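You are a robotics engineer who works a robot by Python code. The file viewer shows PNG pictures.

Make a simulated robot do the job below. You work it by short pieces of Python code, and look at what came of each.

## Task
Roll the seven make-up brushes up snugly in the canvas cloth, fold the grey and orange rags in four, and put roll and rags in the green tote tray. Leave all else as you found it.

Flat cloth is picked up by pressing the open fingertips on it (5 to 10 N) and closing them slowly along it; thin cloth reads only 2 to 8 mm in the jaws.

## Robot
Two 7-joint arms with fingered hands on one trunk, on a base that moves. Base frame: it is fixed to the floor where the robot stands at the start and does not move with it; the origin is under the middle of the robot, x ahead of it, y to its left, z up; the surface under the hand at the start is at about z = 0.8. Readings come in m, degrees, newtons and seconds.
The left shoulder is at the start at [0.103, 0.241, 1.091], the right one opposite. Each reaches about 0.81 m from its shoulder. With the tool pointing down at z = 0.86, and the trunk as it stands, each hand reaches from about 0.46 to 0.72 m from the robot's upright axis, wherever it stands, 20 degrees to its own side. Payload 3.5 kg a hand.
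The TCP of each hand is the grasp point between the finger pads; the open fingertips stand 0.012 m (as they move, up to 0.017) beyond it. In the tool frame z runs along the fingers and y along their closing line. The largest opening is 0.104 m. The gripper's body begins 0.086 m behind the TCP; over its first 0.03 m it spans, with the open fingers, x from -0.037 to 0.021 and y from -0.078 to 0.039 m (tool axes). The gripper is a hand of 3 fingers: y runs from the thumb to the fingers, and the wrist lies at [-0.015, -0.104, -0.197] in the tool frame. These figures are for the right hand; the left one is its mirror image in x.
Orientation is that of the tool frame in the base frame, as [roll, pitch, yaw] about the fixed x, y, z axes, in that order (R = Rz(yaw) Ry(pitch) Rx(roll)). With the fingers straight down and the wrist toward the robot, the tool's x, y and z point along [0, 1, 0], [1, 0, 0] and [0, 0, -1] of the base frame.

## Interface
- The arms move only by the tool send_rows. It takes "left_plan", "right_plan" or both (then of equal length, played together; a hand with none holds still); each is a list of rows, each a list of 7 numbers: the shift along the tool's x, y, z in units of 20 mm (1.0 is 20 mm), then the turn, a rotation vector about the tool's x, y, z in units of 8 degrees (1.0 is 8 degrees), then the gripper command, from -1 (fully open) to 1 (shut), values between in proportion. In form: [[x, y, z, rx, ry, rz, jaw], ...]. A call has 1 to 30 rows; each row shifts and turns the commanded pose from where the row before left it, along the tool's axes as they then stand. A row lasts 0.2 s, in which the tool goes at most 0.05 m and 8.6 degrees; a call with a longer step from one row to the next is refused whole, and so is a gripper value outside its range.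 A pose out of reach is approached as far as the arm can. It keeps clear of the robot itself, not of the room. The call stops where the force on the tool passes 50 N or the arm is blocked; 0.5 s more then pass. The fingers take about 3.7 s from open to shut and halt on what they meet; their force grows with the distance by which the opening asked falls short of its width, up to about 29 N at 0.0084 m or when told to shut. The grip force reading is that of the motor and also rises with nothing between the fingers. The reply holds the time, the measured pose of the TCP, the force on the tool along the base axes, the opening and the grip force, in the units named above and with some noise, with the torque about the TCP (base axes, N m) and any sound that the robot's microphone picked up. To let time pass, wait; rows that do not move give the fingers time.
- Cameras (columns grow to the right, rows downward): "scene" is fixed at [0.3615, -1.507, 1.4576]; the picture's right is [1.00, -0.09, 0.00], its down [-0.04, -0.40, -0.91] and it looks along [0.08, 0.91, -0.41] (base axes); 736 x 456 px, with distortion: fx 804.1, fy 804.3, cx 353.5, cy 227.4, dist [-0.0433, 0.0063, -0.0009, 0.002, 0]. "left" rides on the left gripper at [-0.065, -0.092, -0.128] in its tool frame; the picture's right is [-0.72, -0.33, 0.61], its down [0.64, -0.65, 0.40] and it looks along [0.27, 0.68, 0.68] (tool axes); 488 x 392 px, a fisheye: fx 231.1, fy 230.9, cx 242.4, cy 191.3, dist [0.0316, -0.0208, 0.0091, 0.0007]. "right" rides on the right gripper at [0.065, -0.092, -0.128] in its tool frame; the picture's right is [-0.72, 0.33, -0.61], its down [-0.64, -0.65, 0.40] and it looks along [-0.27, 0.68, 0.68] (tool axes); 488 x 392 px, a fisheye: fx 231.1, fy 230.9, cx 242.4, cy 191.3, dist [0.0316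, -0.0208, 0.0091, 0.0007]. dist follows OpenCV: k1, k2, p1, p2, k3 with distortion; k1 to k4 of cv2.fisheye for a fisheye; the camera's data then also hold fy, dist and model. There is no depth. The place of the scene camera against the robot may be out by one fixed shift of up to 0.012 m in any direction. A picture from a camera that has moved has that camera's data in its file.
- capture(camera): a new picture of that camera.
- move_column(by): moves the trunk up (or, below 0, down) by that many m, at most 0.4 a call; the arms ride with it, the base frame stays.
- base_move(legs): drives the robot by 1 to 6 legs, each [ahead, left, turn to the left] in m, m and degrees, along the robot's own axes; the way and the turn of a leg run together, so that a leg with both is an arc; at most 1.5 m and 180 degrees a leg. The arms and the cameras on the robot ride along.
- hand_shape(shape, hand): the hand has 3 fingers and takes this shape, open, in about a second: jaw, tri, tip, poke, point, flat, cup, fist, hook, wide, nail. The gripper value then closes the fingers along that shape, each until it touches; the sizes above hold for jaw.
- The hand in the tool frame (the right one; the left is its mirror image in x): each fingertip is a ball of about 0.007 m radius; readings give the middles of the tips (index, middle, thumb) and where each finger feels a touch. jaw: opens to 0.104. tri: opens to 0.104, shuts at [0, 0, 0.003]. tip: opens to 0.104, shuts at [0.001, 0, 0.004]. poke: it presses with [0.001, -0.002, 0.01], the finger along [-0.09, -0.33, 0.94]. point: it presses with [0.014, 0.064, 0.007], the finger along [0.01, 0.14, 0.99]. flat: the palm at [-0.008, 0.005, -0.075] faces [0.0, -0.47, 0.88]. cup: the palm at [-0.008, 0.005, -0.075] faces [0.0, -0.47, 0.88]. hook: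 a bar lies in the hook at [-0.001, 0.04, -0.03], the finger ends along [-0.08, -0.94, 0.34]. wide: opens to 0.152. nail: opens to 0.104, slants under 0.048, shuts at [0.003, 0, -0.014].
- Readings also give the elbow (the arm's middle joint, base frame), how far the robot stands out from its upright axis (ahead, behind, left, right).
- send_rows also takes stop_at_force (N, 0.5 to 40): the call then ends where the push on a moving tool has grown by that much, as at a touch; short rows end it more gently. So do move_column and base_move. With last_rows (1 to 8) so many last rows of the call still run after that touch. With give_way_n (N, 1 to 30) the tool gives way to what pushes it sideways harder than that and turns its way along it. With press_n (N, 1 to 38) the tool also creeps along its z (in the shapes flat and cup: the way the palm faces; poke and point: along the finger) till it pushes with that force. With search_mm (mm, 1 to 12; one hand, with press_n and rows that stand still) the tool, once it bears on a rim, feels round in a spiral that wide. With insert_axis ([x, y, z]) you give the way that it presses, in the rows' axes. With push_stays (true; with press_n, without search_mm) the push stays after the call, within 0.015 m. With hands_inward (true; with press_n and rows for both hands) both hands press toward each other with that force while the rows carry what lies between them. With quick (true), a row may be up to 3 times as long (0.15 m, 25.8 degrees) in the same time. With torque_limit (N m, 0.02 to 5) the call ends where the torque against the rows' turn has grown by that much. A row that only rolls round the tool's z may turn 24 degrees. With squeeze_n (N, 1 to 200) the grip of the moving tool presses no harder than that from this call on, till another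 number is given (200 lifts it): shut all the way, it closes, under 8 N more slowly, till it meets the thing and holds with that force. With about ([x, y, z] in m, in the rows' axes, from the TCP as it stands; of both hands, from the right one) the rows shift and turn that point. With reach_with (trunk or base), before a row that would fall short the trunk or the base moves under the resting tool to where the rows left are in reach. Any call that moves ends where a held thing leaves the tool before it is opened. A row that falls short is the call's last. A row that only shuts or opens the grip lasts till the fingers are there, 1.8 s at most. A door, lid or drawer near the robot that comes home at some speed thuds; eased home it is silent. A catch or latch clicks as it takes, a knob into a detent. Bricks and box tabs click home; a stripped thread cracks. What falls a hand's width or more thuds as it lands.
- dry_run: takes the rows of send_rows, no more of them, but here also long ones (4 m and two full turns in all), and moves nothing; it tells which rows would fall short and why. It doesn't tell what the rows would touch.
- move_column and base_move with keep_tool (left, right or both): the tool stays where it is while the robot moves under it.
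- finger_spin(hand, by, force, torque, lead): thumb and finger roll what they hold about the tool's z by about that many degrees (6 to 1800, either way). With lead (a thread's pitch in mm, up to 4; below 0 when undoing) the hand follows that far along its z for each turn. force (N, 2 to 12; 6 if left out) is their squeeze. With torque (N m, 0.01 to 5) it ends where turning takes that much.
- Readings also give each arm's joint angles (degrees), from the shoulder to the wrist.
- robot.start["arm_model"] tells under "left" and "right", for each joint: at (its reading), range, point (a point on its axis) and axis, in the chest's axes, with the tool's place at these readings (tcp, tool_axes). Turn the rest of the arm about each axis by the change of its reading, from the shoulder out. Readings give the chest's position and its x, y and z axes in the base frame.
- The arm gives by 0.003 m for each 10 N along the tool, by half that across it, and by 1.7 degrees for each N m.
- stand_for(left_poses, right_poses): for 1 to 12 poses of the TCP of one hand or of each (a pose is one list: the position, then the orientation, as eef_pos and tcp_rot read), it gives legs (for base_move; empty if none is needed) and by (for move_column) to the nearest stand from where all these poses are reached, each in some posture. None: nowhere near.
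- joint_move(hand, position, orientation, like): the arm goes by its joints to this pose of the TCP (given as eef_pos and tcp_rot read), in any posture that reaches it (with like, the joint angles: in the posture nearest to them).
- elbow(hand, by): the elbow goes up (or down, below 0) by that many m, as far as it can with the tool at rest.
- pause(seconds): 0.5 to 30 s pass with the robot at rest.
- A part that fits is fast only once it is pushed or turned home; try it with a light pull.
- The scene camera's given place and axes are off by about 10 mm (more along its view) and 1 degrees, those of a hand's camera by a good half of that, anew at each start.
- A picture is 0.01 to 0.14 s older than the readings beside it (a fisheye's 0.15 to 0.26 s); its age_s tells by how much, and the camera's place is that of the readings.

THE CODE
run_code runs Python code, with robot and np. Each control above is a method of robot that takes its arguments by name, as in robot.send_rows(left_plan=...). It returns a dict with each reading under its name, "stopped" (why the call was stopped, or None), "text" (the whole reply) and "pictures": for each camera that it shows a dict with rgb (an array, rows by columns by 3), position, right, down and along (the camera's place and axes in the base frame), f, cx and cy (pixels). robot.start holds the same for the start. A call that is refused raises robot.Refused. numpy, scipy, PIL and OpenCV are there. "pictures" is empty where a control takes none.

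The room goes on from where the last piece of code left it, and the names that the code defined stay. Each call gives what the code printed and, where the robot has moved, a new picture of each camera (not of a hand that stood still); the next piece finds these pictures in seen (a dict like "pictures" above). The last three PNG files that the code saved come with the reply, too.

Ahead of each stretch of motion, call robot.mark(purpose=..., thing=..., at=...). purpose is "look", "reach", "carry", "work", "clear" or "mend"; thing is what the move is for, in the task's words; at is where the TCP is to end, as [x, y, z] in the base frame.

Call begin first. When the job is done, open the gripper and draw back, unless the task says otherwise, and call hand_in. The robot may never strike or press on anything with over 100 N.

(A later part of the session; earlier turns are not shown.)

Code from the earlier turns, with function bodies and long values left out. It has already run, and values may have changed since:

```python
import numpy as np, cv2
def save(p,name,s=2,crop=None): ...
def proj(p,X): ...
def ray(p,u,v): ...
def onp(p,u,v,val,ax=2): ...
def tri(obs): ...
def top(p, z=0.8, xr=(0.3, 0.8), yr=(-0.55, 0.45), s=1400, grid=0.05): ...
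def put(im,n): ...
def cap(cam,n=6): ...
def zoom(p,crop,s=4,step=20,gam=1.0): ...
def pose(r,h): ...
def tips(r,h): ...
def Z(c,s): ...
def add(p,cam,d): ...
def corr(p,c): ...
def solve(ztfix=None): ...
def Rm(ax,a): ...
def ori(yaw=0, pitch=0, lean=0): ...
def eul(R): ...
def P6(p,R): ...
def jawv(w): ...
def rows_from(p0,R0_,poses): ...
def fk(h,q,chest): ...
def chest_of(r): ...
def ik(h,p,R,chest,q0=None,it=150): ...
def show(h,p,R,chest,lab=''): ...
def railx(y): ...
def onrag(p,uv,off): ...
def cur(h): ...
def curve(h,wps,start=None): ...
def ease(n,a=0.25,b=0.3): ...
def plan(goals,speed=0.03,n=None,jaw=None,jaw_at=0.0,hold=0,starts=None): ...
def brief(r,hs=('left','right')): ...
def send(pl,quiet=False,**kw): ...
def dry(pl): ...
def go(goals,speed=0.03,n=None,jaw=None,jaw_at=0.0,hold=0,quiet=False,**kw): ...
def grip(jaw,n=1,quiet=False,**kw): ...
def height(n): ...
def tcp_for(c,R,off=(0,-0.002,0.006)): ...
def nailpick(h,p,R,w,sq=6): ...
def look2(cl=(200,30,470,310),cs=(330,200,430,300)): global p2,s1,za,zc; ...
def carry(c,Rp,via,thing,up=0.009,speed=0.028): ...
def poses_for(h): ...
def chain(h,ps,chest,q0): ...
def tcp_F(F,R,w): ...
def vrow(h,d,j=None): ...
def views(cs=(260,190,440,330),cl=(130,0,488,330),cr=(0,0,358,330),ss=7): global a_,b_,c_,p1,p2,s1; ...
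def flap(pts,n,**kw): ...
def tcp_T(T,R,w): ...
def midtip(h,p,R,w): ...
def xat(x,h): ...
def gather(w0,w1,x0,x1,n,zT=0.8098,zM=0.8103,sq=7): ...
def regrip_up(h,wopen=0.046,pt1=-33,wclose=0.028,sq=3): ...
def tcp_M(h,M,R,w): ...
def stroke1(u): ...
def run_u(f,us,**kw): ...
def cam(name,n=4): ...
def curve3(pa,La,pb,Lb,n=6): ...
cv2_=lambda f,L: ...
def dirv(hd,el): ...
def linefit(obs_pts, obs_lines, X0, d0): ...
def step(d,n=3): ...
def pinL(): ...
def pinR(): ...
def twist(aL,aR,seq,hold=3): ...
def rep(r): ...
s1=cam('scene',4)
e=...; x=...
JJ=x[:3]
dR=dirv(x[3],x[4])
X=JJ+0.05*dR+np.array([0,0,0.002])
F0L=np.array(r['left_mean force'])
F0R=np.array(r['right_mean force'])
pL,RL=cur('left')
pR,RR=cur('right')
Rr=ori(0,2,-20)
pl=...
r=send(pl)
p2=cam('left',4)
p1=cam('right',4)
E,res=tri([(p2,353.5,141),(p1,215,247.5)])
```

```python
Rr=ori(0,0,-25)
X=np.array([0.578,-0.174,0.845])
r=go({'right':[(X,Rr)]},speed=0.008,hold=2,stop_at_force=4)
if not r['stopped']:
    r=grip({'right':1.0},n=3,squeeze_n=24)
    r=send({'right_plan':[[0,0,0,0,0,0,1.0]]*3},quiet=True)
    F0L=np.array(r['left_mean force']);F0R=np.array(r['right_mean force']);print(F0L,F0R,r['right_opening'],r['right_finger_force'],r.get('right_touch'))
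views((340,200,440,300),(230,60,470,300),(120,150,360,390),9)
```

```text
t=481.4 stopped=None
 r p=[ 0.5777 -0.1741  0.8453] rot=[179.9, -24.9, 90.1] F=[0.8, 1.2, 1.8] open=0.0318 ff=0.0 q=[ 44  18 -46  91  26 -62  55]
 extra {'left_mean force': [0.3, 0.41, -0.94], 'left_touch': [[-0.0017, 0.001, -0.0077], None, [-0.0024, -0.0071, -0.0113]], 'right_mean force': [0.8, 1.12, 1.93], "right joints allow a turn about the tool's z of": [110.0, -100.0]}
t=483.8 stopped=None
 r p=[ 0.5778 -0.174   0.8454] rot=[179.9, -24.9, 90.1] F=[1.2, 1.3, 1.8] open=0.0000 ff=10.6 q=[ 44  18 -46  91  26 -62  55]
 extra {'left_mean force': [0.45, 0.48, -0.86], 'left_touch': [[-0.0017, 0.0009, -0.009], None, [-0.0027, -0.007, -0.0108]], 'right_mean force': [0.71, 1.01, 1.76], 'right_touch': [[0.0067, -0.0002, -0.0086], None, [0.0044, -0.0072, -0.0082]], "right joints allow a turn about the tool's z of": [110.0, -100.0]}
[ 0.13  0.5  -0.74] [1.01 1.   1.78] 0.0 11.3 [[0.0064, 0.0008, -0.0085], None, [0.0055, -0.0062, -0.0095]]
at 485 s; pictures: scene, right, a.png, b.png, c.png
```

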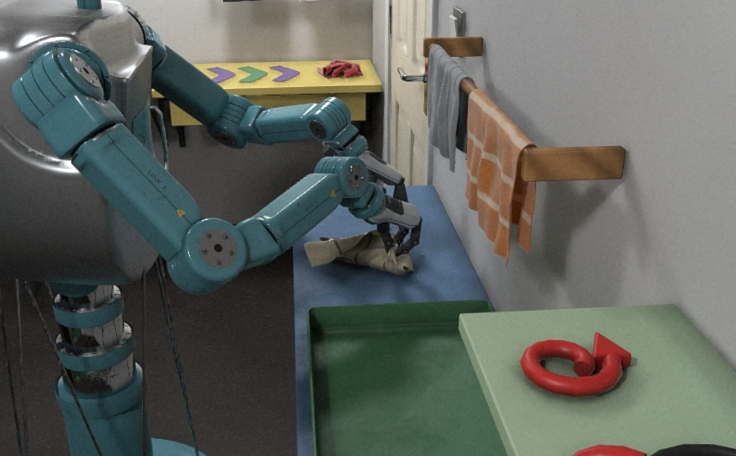

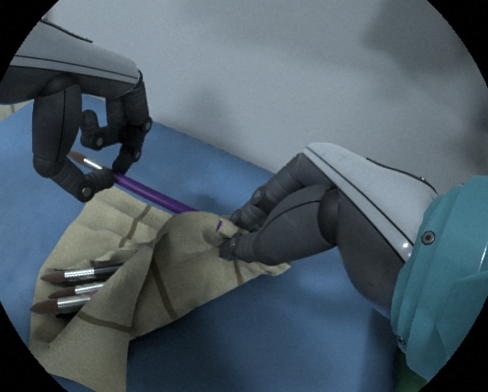

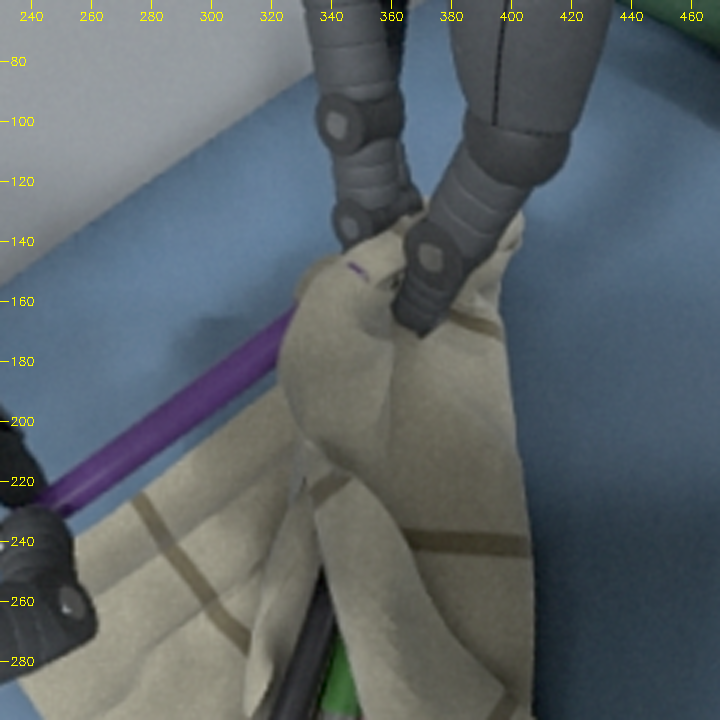

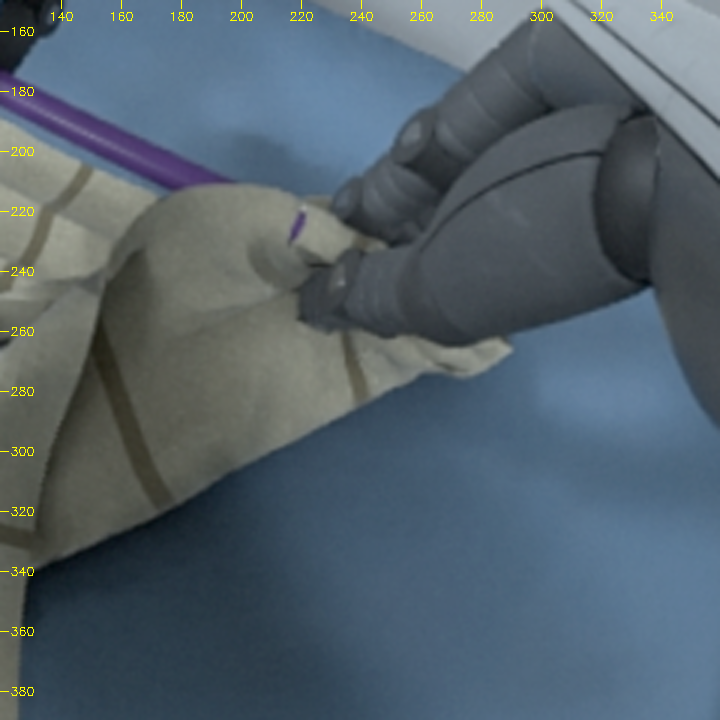

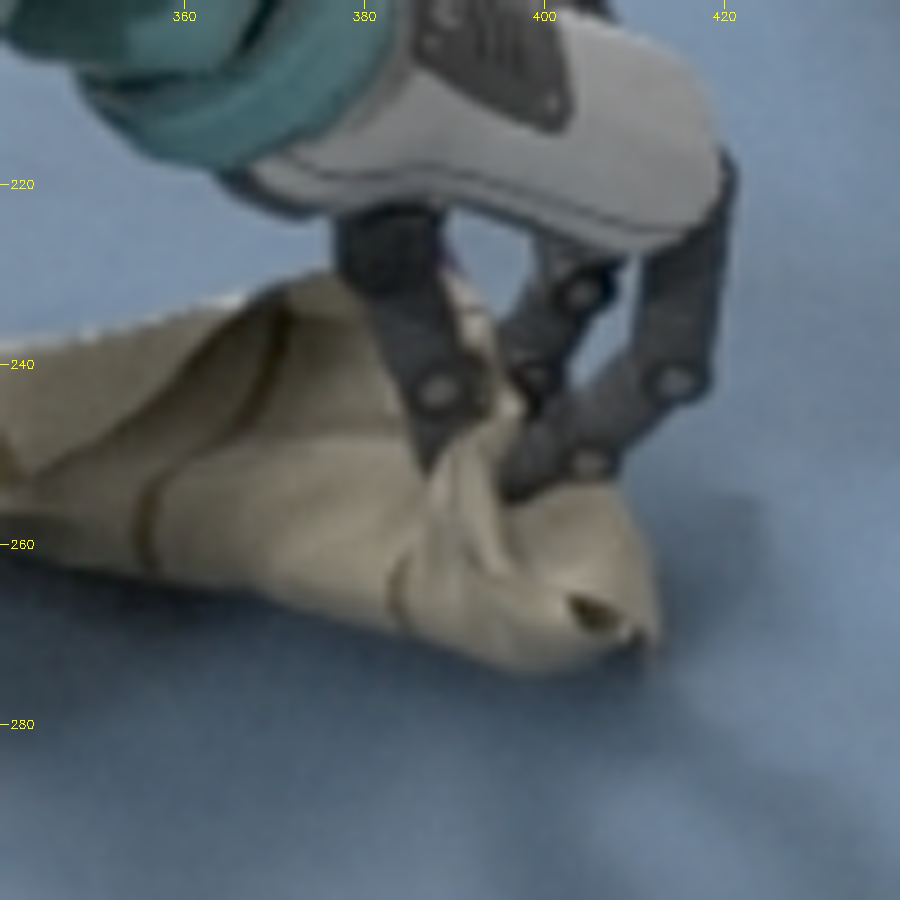

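```python
robot.mark(purpose='mend',thing='purple make-up brush',at=[0.574,-0.02,0.85])
def rep2(r):
    fl=np.array(r.get('left_mean force',r['left_force']))-F0L
    fr=np.array(r.get('right_mean force',r['right_force']))-F0R
    print('L=%.4f'%np.linalg.norm(pinL()-pinR()),np.round(fl,1),np.round(fr,1),'ff',r['left_finger_force'],r['right_finger_force'],r['right_opening'],r.get('left_touch'),r.get('right_touch'),r['stopped'])
    return max(np.linalg.norm(fl),np.linalg.norm(fr))
f=0;fm=0
for i in range(12):
    d=0.004 if f<10 else 0.003
    r=send({'left_plan':[vrow('left',[0,d,0])]+[[0,0,0,0,0,0,1.0]]*2,'right_plan':[[0,0,0,0,0,0,1.0]]*3},quiet=True);f=rep2(r);fm=max(f,fm)
    if r['stopped'] or f>17 or (fm>5 and f<2): break
views((340,200,440,300),(230,60,470,300),(120,150,360,390),9)
```

```text
L=0.1145 [-0.  -1.9 -0. ] [-0.5  1.3  0.2] ff 24.3 11.0 0.0 [[-0.0021, 0.0017, -0.009], None, [-0.0022, -0.0075, -0.0099]] [[0.0103, 0.001, -0.0075], None, None] None
L=0.1189 [ 0.4 -2.4 -0.1] [-0.8  1.5  0.2] ff 24.1 10.6 0.0 [[-0.0019, 0.0012, -0.0088], None, [-0.0031, -0.0068, -0.0112]] None None
L=0.1224 [ 0.2 -2.9 -0. ] [-0.8  2.5  0.4] ff 24.1 18.9 0.0 [[-0.003, 0.0009, -0.0084], None, [-0.0027, -0.0067, -0.0106]] None None
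L=0.1249 [-0.1 -3.8 -0.6] [-0.5  3.7  0.2] ff 23.9 24.4 0.0 [[-0.0027, 0.0004, -0.0078], None, [-0.0031, -0.0063, -0.0106]] None None
L=0.1271 [ 0.6 -5.6 -0.6] [-0.2  5.2  0.3] ff 24.1 24.2 0.0 [[-0.004, 0.0009, -0.008], None, [-0.0028, -0.0072, -0.0115]] None None
L=0.1283 [ 0.6 -8.2 -0.8] [-0.1  7.3  0.7] ff 24.6 24.1 0.0 [[-0.0052, 0.0013, -0.0085], None, [-0.0031, -0.0071, -0.0122]] None None
L=0.1301 [  1.  -10.2  -0.9] [-1.1  9.7  1.6] ff 24.0 24.0 0.0 [[-0.0045, 0.0011, -0.0074], None, [-0.0028, -0.0069, -0.0097]] None None
L=0.1316 [  1.4 -11.5  -1.2] [-1.3 11.   1.4] ff 23.5 23.9 0.0 [[-0.0049, 0.0017, -0.0074], None, [-0.0025, -0.0075, -0.0098]] None None
L=0.1330 [  1.3 -13.3  -1.3] [-1.2 12.1  0.8] ff 24.3 24.1 0.0 [[-0.0048, 0.0003, -0.0082], None, [-0.0034, -0.0074, -0.0101]] None None
L=0.1340 [  1.4 -14.2  -1.6] [-1.6 14.3  1.3] ff 24.4 24.3 0.0 [[-0.0043, 0.0014, -0.0082], None, [-0.0032, -0.007, -0.0101]] None None
L=0.1354 [  1.3 -13.8  -2.1] [-1.  18.6  2.3] ff 24.1 24.1 0.0 [[-0.0048, 0.0009, -0.0087], None, [-0.0029, -0.0077, -0.0109]] None None
at 495 s; pictures: scene, right, left, a.png, b.png, c.png
```

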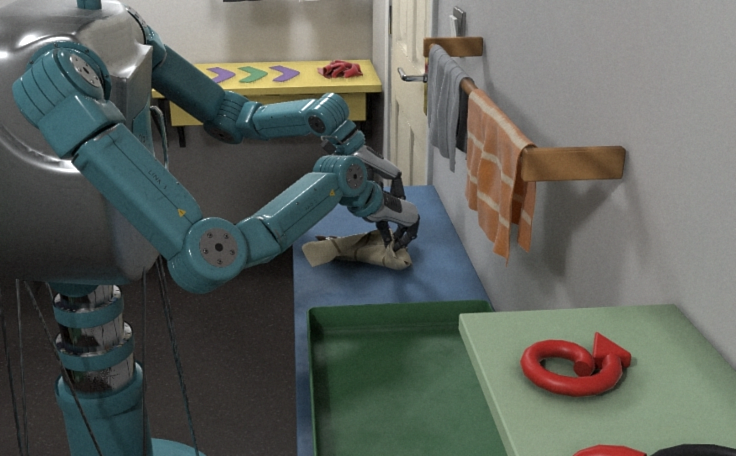

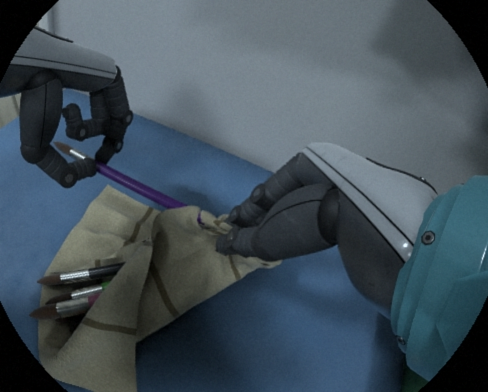

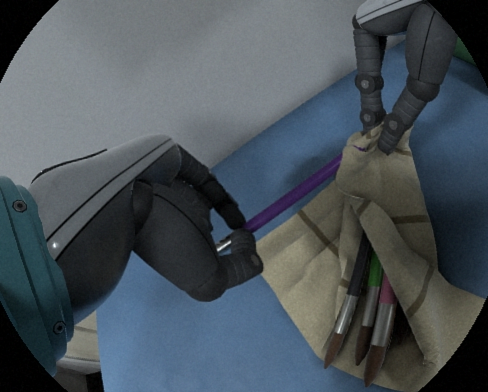

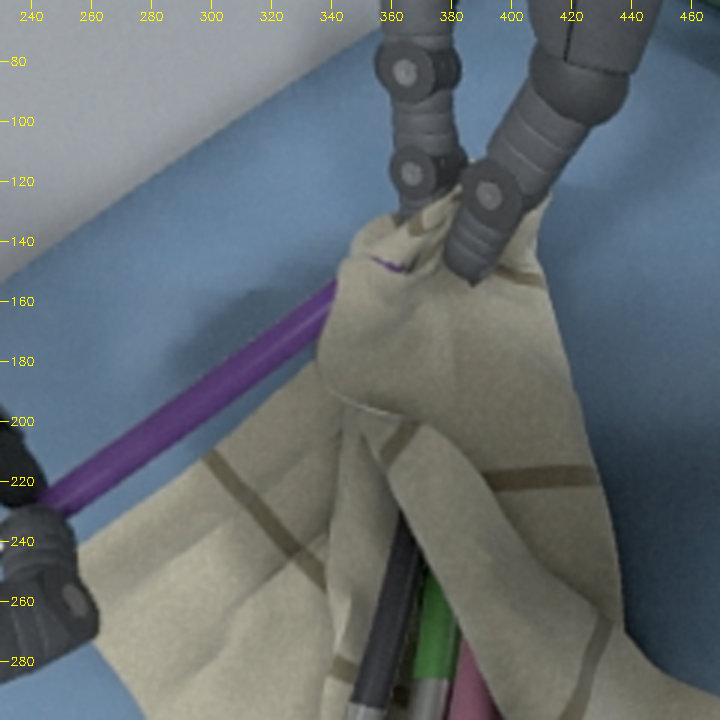

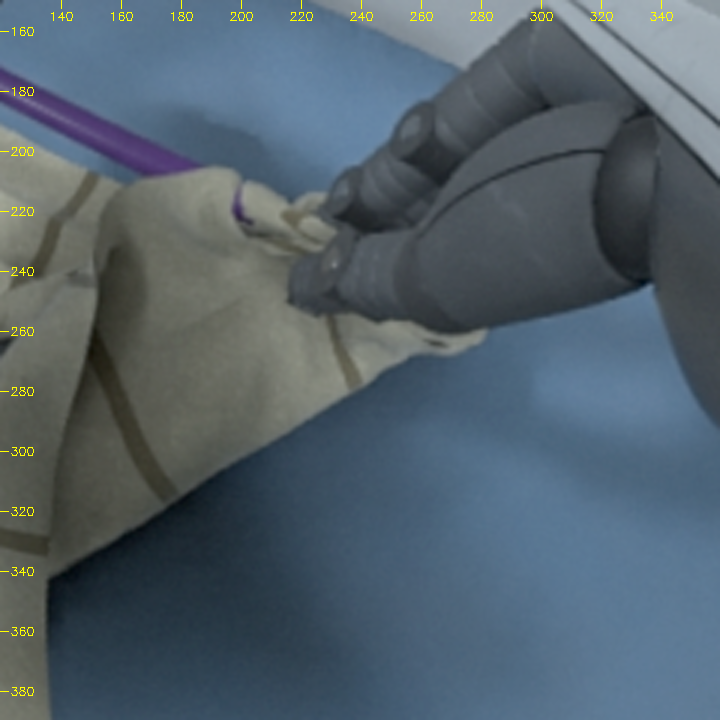

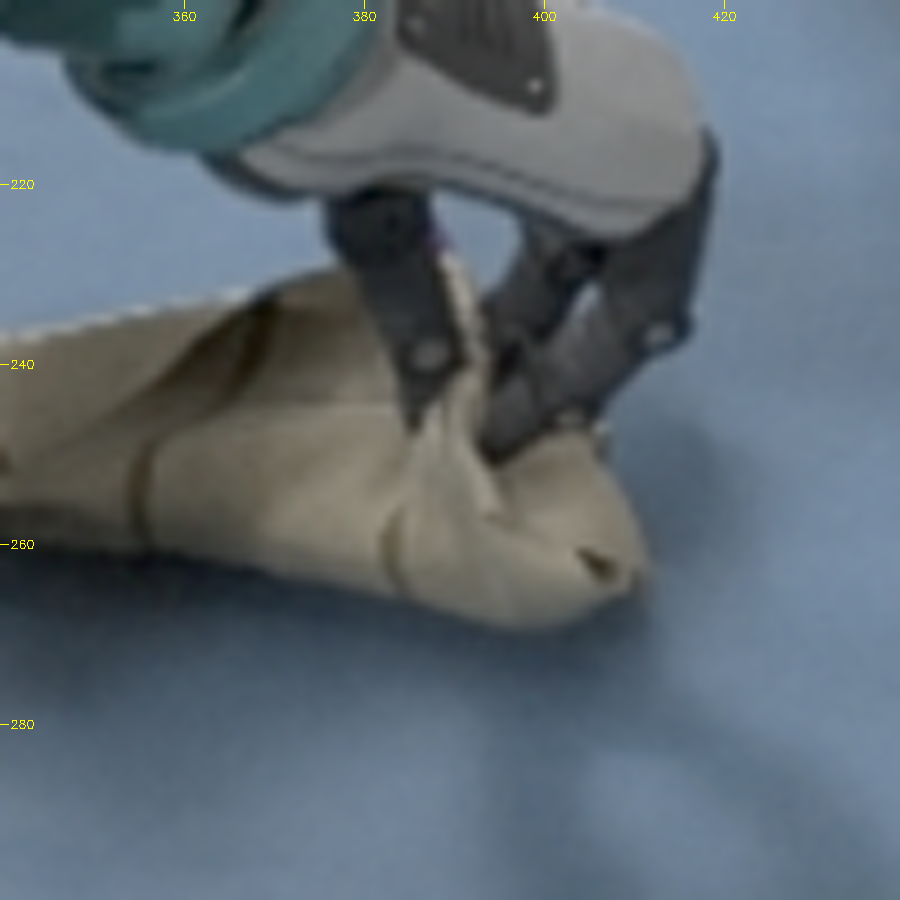

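```python
for i in range(8):
    f0=f
    r=send({'left_plan':[vrow('left',[0,0.0025,0])]+[[0,0,0,0,0,0,1.0]]*2,'right_plan':[[0,0,0,0,0,0,1.0]]*3},quiet=True);f=rep2(r)
    if r['stopped'] or f>26 or f<f0-6: break
views((340,200,440,300),(230,60,470,300),(120,150,360,390),9)
```

```text
L=0.1380 [  1.7 -13.8  -1.7] [-1.2 17.7  1.9] ff 23.9 23.5 0.0 [[-0.0064, 0.0005, -0.0071], None, [-0.0036, -0.0071, -0.0111]] None None
L=0.1387 [  1.1 -14.3  -1.8] [-1.  20.   2.2] ff 23.6 24.3 0.0 [[-0.0059, 0.0012, -0.008], None, [-0.0039, -0.0067, -0.0105]] None None
L=0.1402 [  1.3 -14.2  -2.2] [-1.6 23.5  2.4] ff 24.3 23.5 0.0 [[-0.0062, 0.0007, -0.007], None, [-0.0045, -0.0075, -0.0097]] None None
L=0.1425 [  1.9 -14.2  -1.8] [-1.4 22.9  2.3] ff 24.6 24.5 0.0 [[-0.0062, 0.0002, -0.007], None, [-0.0043, -0.007, -0.01]] None None
L=0.1446 [  1.9 -14.2  -2.3] [-1.3 24.1  1.7] ff 23.7 23.8 0.0 [[-0.006, 0.0009, -0.0067], None, [-0.0041, -0.0065, -0.0102]] None None
L=0.1511 [  2.  -14.3  -2.3] [-1.1 23.8  2.1] ff 24.1 24.1 0.0 [[-0.003, 0.0006, -0.0077], None, [-0.0025, -0.0069, -0.0109]] None None
L=0.1563 [  1.4 -12.7  -1.2] [-0.9 12.3  1.4] ff 24.1 24.4 0.0 [[-0.0018, 0.0011, -0.0077], None, [-0.0021, -0.0062, -0.0103]] None None
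at 505 s; pictures: scene, right, left, a.png, b.png, c.png
```

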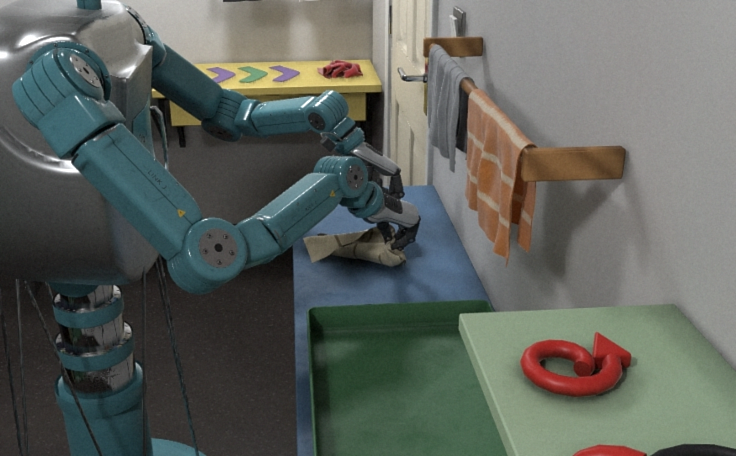

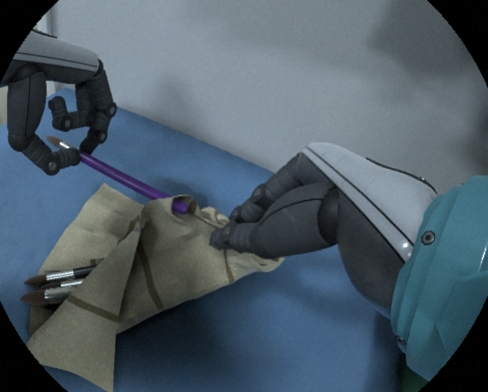

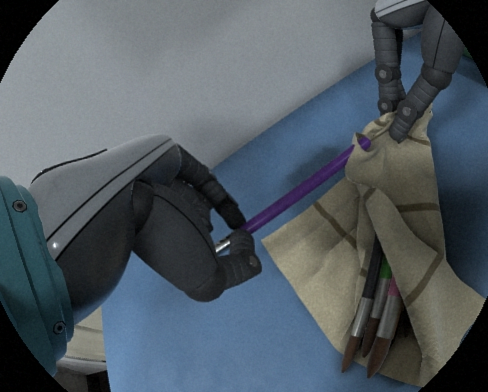

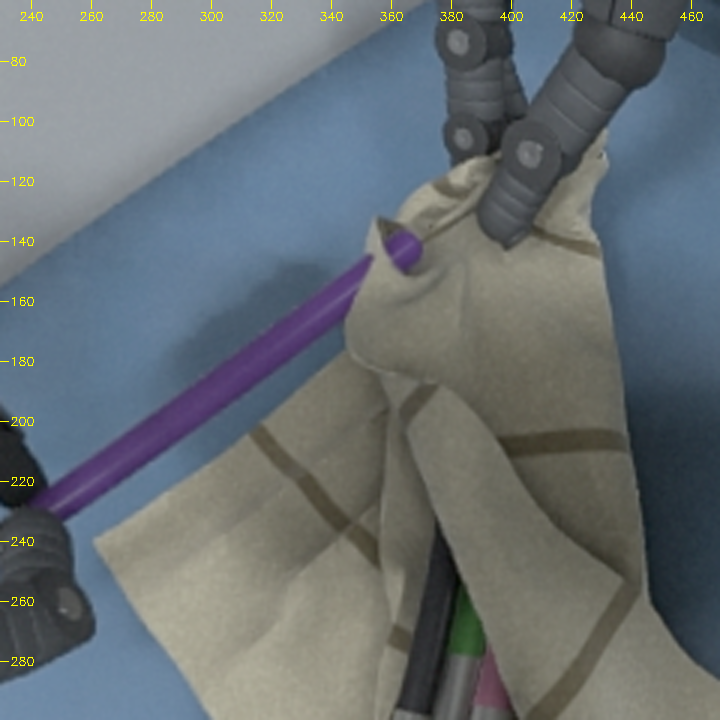

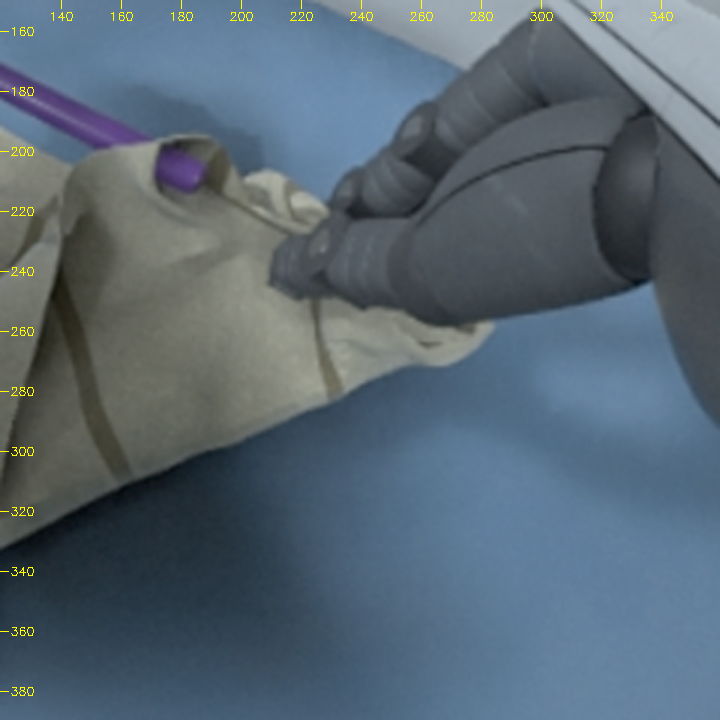

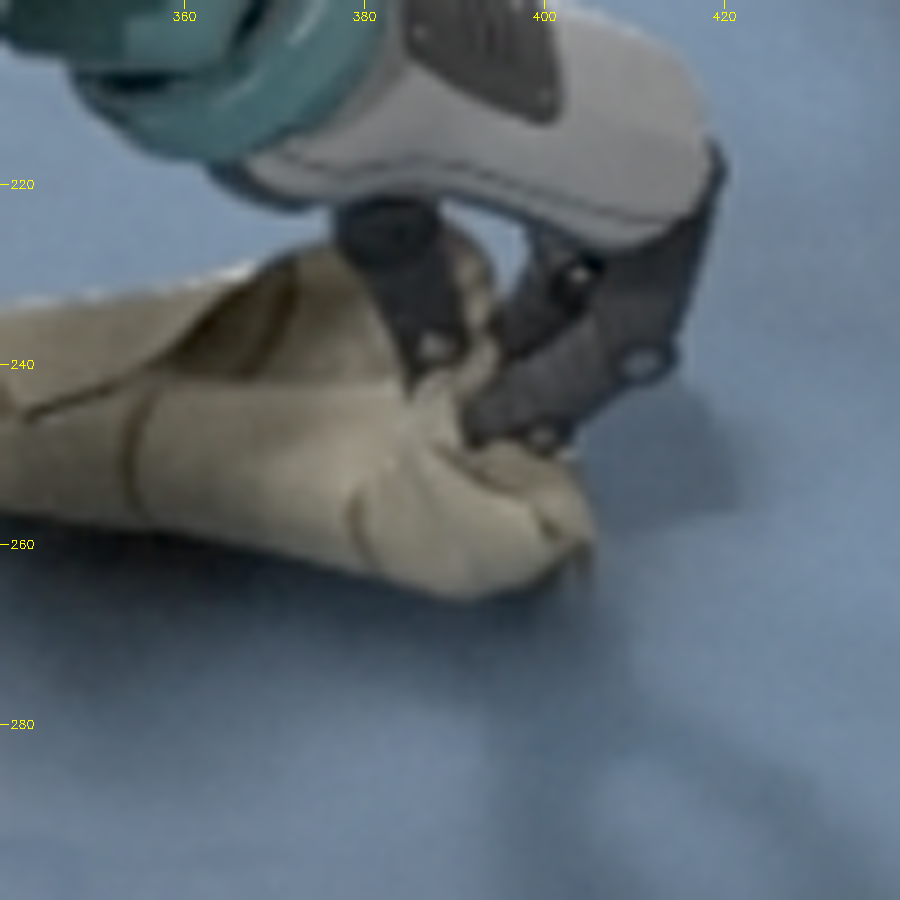

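```python
for i in range(10):
    f0=f
    r=send({'left_plan':[vrow('left',[0,0.003,0])]+[[0,0,0,0,0,0,1.0]]*2,'right_plan':[[0,0,0,0,0,0,1.0]]*3},quiet=True);f=rep2(r)
    if r['stopped'] or f>25 or f<2.5: break
views((340,200,440,300),(230,60,470,300),(100,130,340,370),9)
```

```text
L=0.1605 [  1.3 -13.   -1.1] [-1.2 12.6  1.7] ff 24.3 24.7 0.0 [[-0.0032, 0.0005, -0.0088], None, [-0.0017, -0.0069, -0.0107]] None None
L=0.1621 [  1.3 -14.1  -1.2] [-1.3 13.   1.4] ff 24.2 23.5 0.0 [[-0.0037, -0.0002, -0.0077], None, [-0.0024, -0.0065, -0.0097]] None None
L=0.1638 [  1.4 -14.   -1.3] [-1.4 13.6  1.1] ff 24.2 24.2 0.0 [[-0.0024, 0.0007, -0.0084], None, [-0.0018, -0.0075, -0.0096]] None None
L=0.1694 [  1.1 -11.7  -1. ] [-1.8 11.6  0.7] ff 24.0 23.7 0.0 [[-0.0031, 0.0009, -0.0079], None, [-0.0029, -0.0069, -0.0093]] None None
L=0.1706 [  1.3 -13.8  -1.4] [-2.1 13.2  1.3] ff 23.9 24.6 0.0 [[-0.0029, 0.0004, -0.0074], None, [-0.0026, -0.007, -0.0098]] None None
L=0.1720 [  1.1 -14.4  -1.6] [-1.6 15.4  1. ] ff 23.6 24.4 0.0 [[-0.0039, 0.0008, -0.0081], None, [-0.002, -0.0075, -0.0106]] None None
L=0.1742 [  1.2 -14.   -1.4] [-1.6 16.9  1. ] ff 23.4 24.2 0.0 [[-0.003, 0.001, -0.0082], None, [-0.0018, -0.0065, -0.0101]] None None
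L=0.1771 [  1.4 -14.4  -1.3] [-2.  17.2 -0. ] ff 23.4 24.1 0.0 [[-0.0044, 0.001, -0.0088], None, [-0.0028, -0.007, -0.0099]] None None
L=0.1793 [  1.4 -14.1  -0.9] [-2.5 18.6 -0.1] ff 23.7 24.3 0.0 [[-0.0038, 0.0006, -0.008], None, [-0.0018, -0.0068, -0.0102]] None None
L=0.1819 [  1.3 -14.3  -1.1] [-1.9 19.4  1.2] ff 24.3 23.8 0.0 [[-0.0042, 0.0014, -0.0083], None, [-0.0026, -0.0075, -0.0097]] None None
at 516 s; pictures: scene, right, left, a.png, b.png, c.png
```

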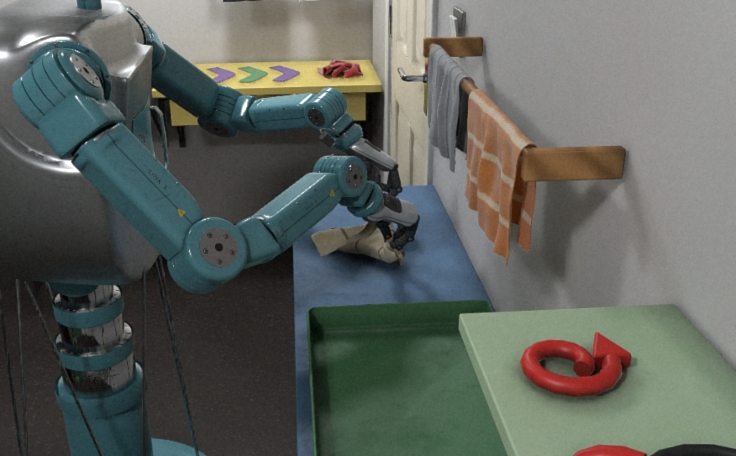

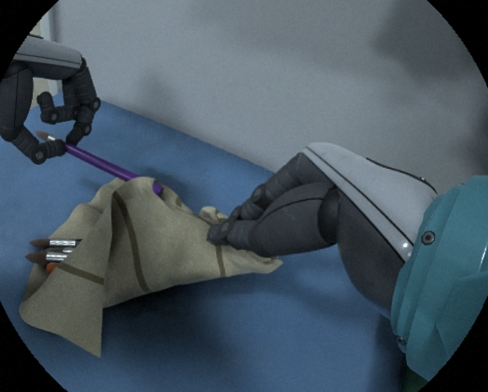

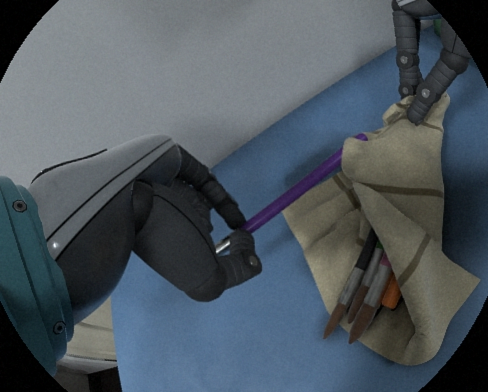

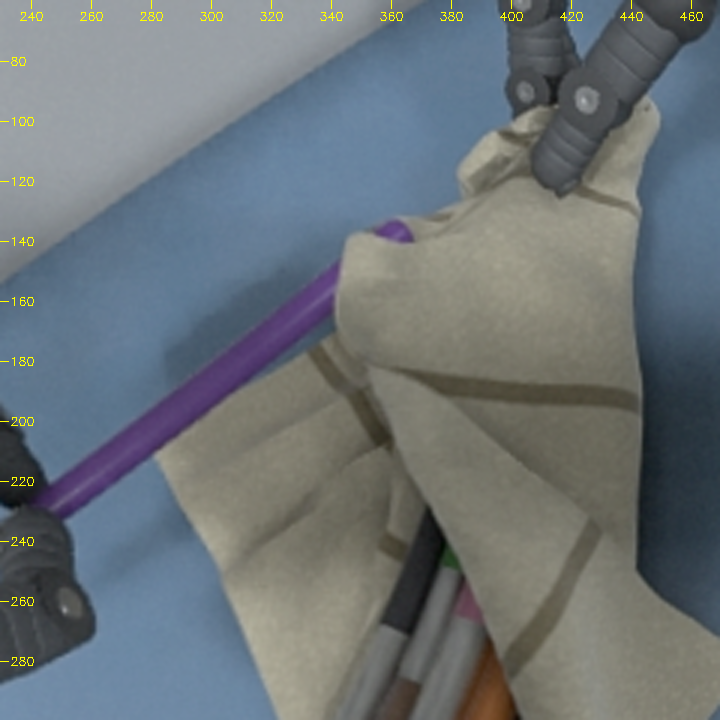

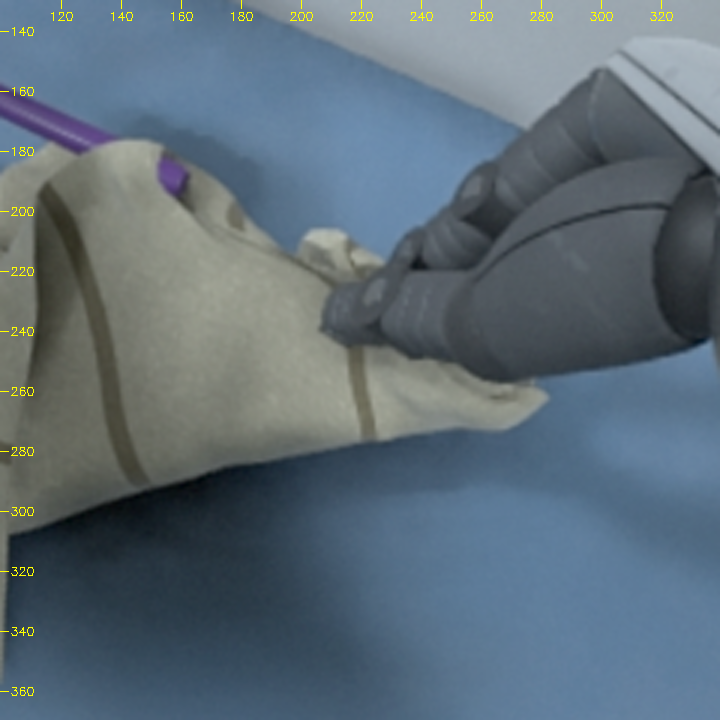

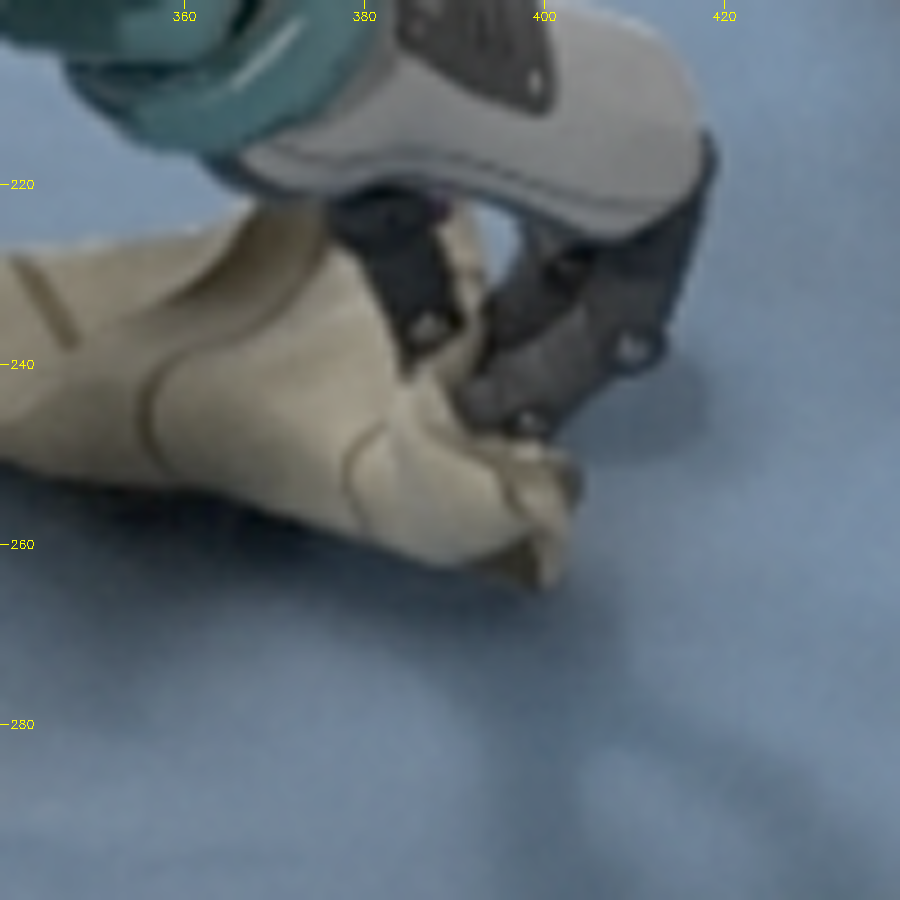

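```python
p2=cam('left',6);p1=cam('right',6)
put(np.hstack([zoom(p2,(325,100,415,190),10,gam=0.7),zoom(p1,(125,155,215,245),10,gam=0.7)]),'a.png')
print('end',tri([(p2,364,137),(p1,159,190)]),pinL(),pinR())
```

```text
end (array([ 0.577 , -0.0941,  0.8578]), [array([-0.1, -0.1]), array([0. , 0.1])]) [0.5708 0.0197 0.8576] [ 0.575  -0.1616  0.8427]
at 519 s; pictures: a.png
```

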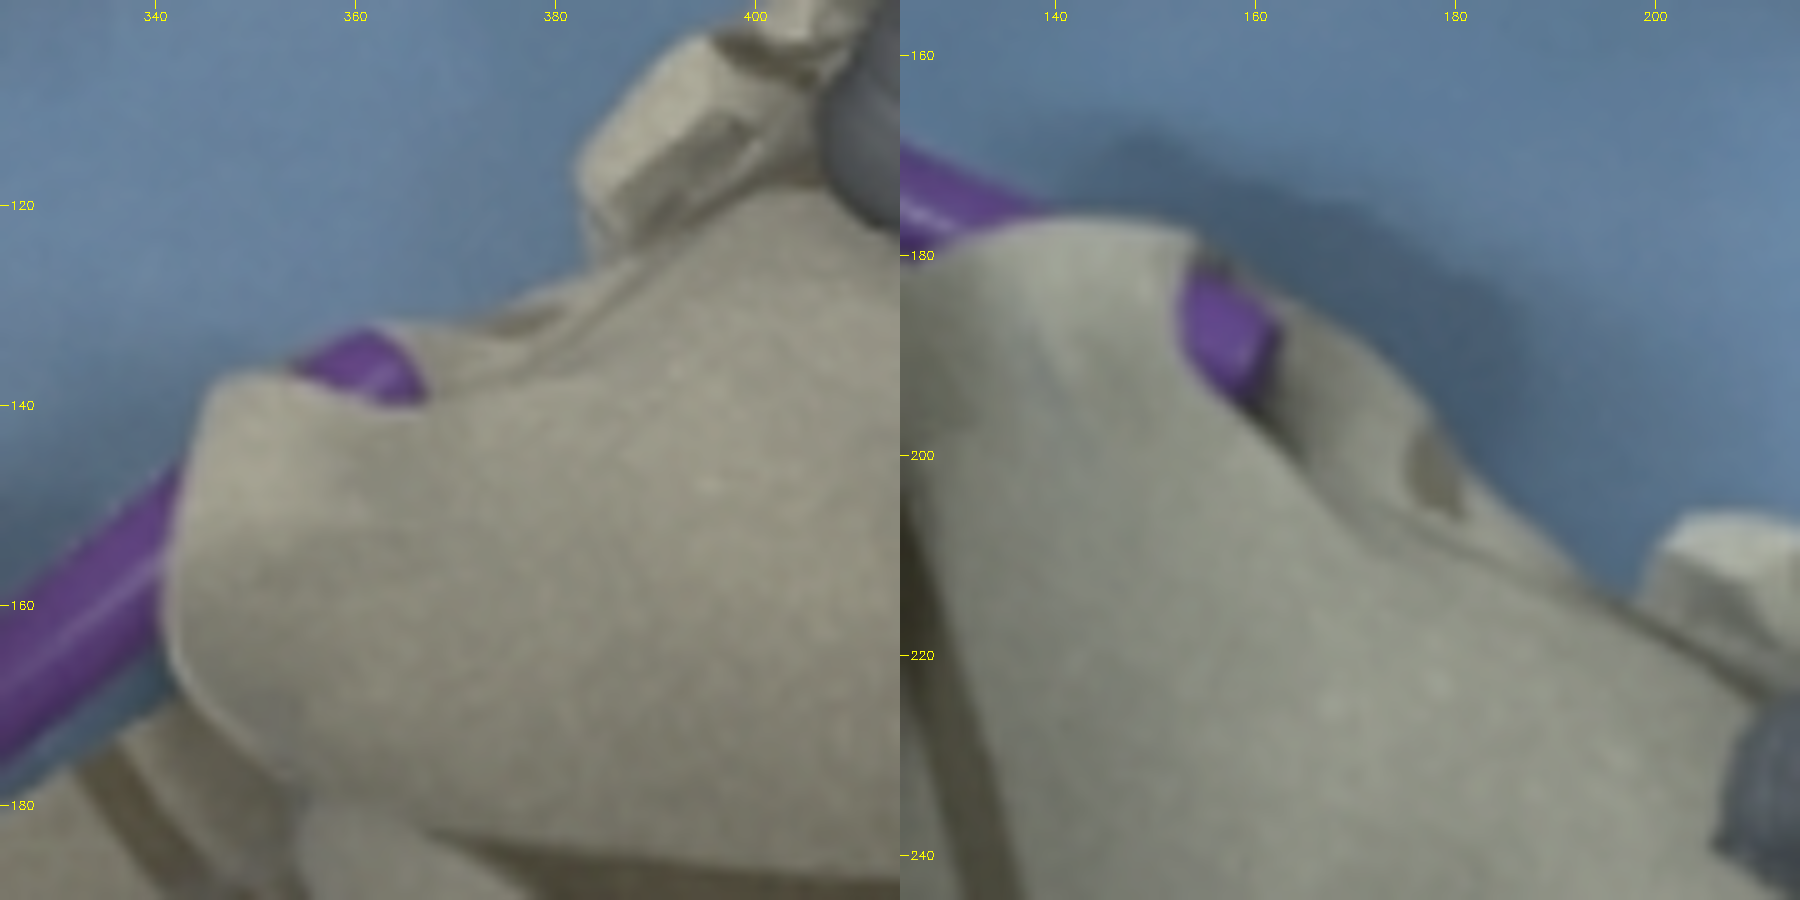

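```python
robot.mark(purpose='mend',thing='purple make-up brush',at=[0.574,0.10,0.85])
for i in range(7):
    r=send({'left_plan':[vrow('left',[0,0.002,0])]*3+[[0,0,0,0,0,0,1.0]]*2,'right_plan':[[0,0,0,0,0,0,1.0]]*5},quiet=True);f=rep2(r)
    if r['stopped'] or f>26 or f<2.5: break
views((300,190,440,300),(230,60,488,320),(40,110,320,390),7)
```

```text
L=0.1892 [  1.3 -14.1  -0.9] [-0.6 18.4  0.8] ff 24.0 24.4 0.0 [[-0.0042, 0.0009, -0.0076], None, [-0.0019, -0.0073, -0.0095]] None None
L=0.1956 [  1.5 -14.2  -0.3] [-1.9 18.2  0.1] ff 23.6 24.2 0.0 [[-0.0035, 0.0006, -0.0078], None, [-0.0023, -0.0075, -0.0102]] None None
L=0.2001 [  2.4 -14.4  -0.6] [-2.  21.5  0. ] ff 23.6 24.2 0.0 [[-0.0039, 0.0003, -0.0079], None, [-0.0015, -0.0068, -0.0096]] None None
L=0.2065 [  2.7 -14.2  -0.2] [-2.2 19.4 -0.2] ff 24.3 24.6 0.0 [[-0.0041, 0.0014, -0.0083], None, [-0.0013, -0.0068, -0.0103]] None None
L=0.2132 [  2.1 -13.9   0.2] [-2.1 19.3  0.1] ff 23.6 23.8 0.0 [[-0.0038, 0.0021, -0.0077], None, [-0.0014, -0.0074, -0.0103]] None None
L=0.2195 [  2.3 -14.   -0.4] [-2.3 18.2  0. ] ff 24.0 24.2 0.0 [[-0.004, 0.0011, -0.0086], None, [-0.0013, -0.007, -0.0099]] None None
L=0.2265 [  2.  -14.1  -0.4] [-1.6 17.4 -0. ] ff 24.4 23.4 0.0 [[-0.0037, 0.0011, -0.008], None, [-0.0012, -0.0068, -0.0095]] None None
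at 528 s; pictures: scene, left, a.png, b.png, c.png
```

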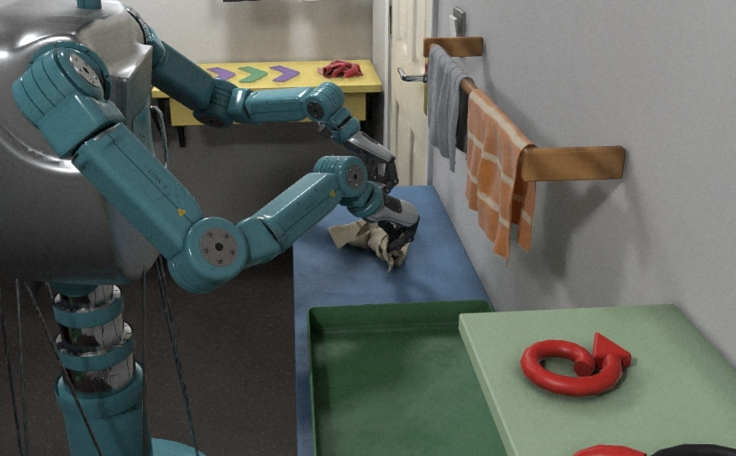

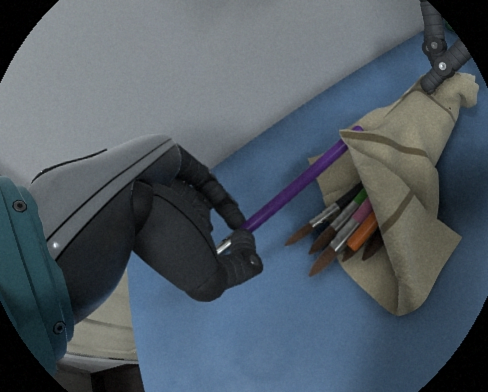

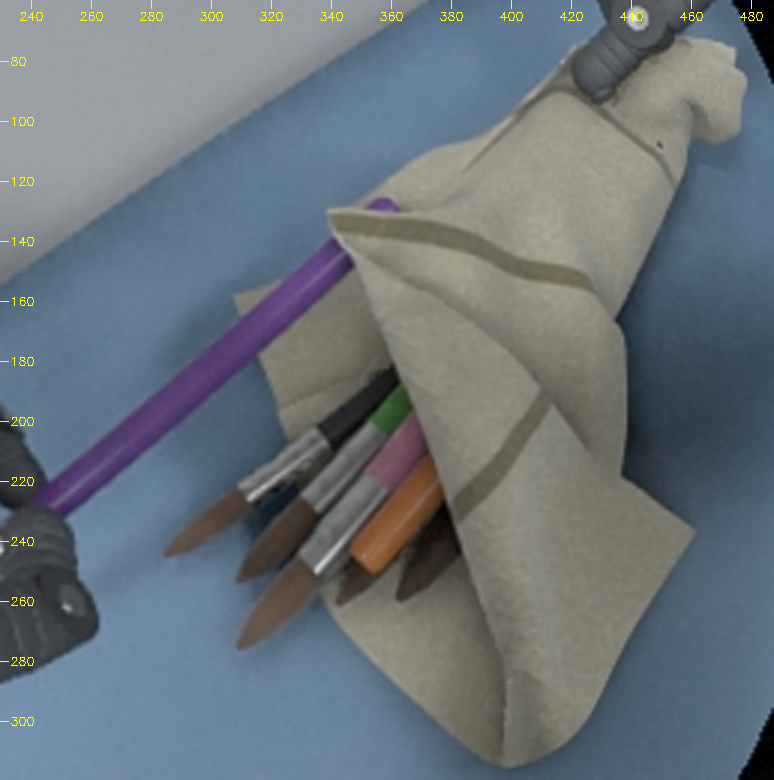

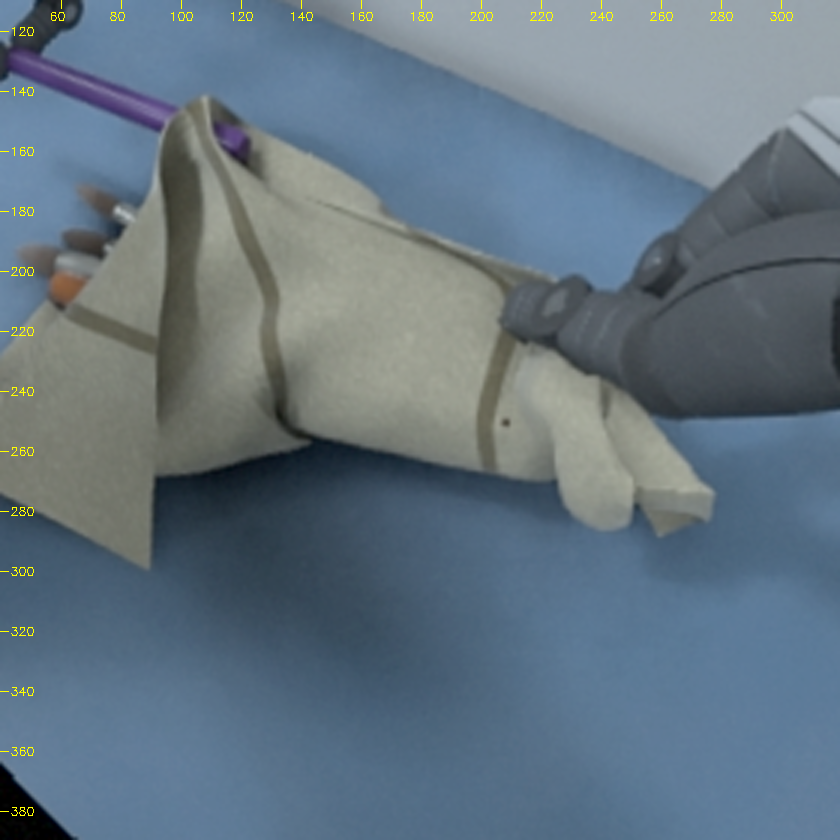

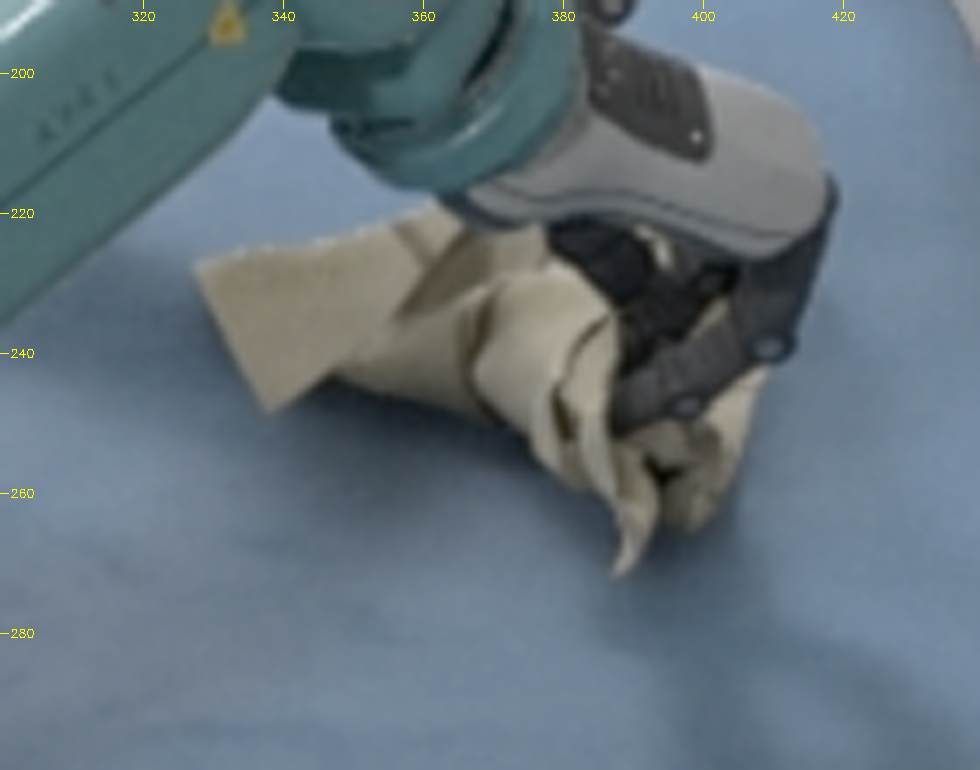

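```python
robot.mark(purpose='mend',thing='purple make-up brush',at=[0.574,0.01,0.85])
for i in range(7):
    r=send({'left_plan':[vrow('left',[0,-0.004,0])]*3+[[0,0,0,0,0,0,1.0]]*2,'right_plan':[[0,0,0,0,0,0,1.0]]*5},quiet=True);f=rep2(r)
    if r['stopped'] or f<1.8: break
views((300,190,440,300),(230,60,488,320),(40,110,320,390),7)
```

```text
L=0.2210 [ 1.2 -9.7 -0.1] [-0.9  9.7 -0.3] ff 24.1 24.3 0.0 [[-0.0018, 0.0014, -0.0085], None, [-0.002, -0.0072, -0.0105]] None None
L=0.2149 [ 1.  -4.4  0.5] [-0.1  5.1 -0.4] ff 24.5 23.6 0.0 [[-0.0012, 0.0011, -0.0081], None, [-0.0017, -0.0077, -0.0105]] None None
L=0.2055 [ 0.6 -1.4  0.4] [ 0.3  2.  -0.5] ff 23.8 11.3 0.0 [[-0.0002, 0.0009, -0.0083], None, [-0.0029, -0.0071, -0.0099]] None None
L=0.1942 [ 0.4 -0.2  0.2] [ 0.6  0.9 -0.4] ff 24.1 11.0 0.0 [[0.0004, 0.0018, -0.0085], None, [-0.002, -0.0073, -0.0097]] None None
at 533 s; pictures: scene, right, left, a.png, b.png, c.png
```

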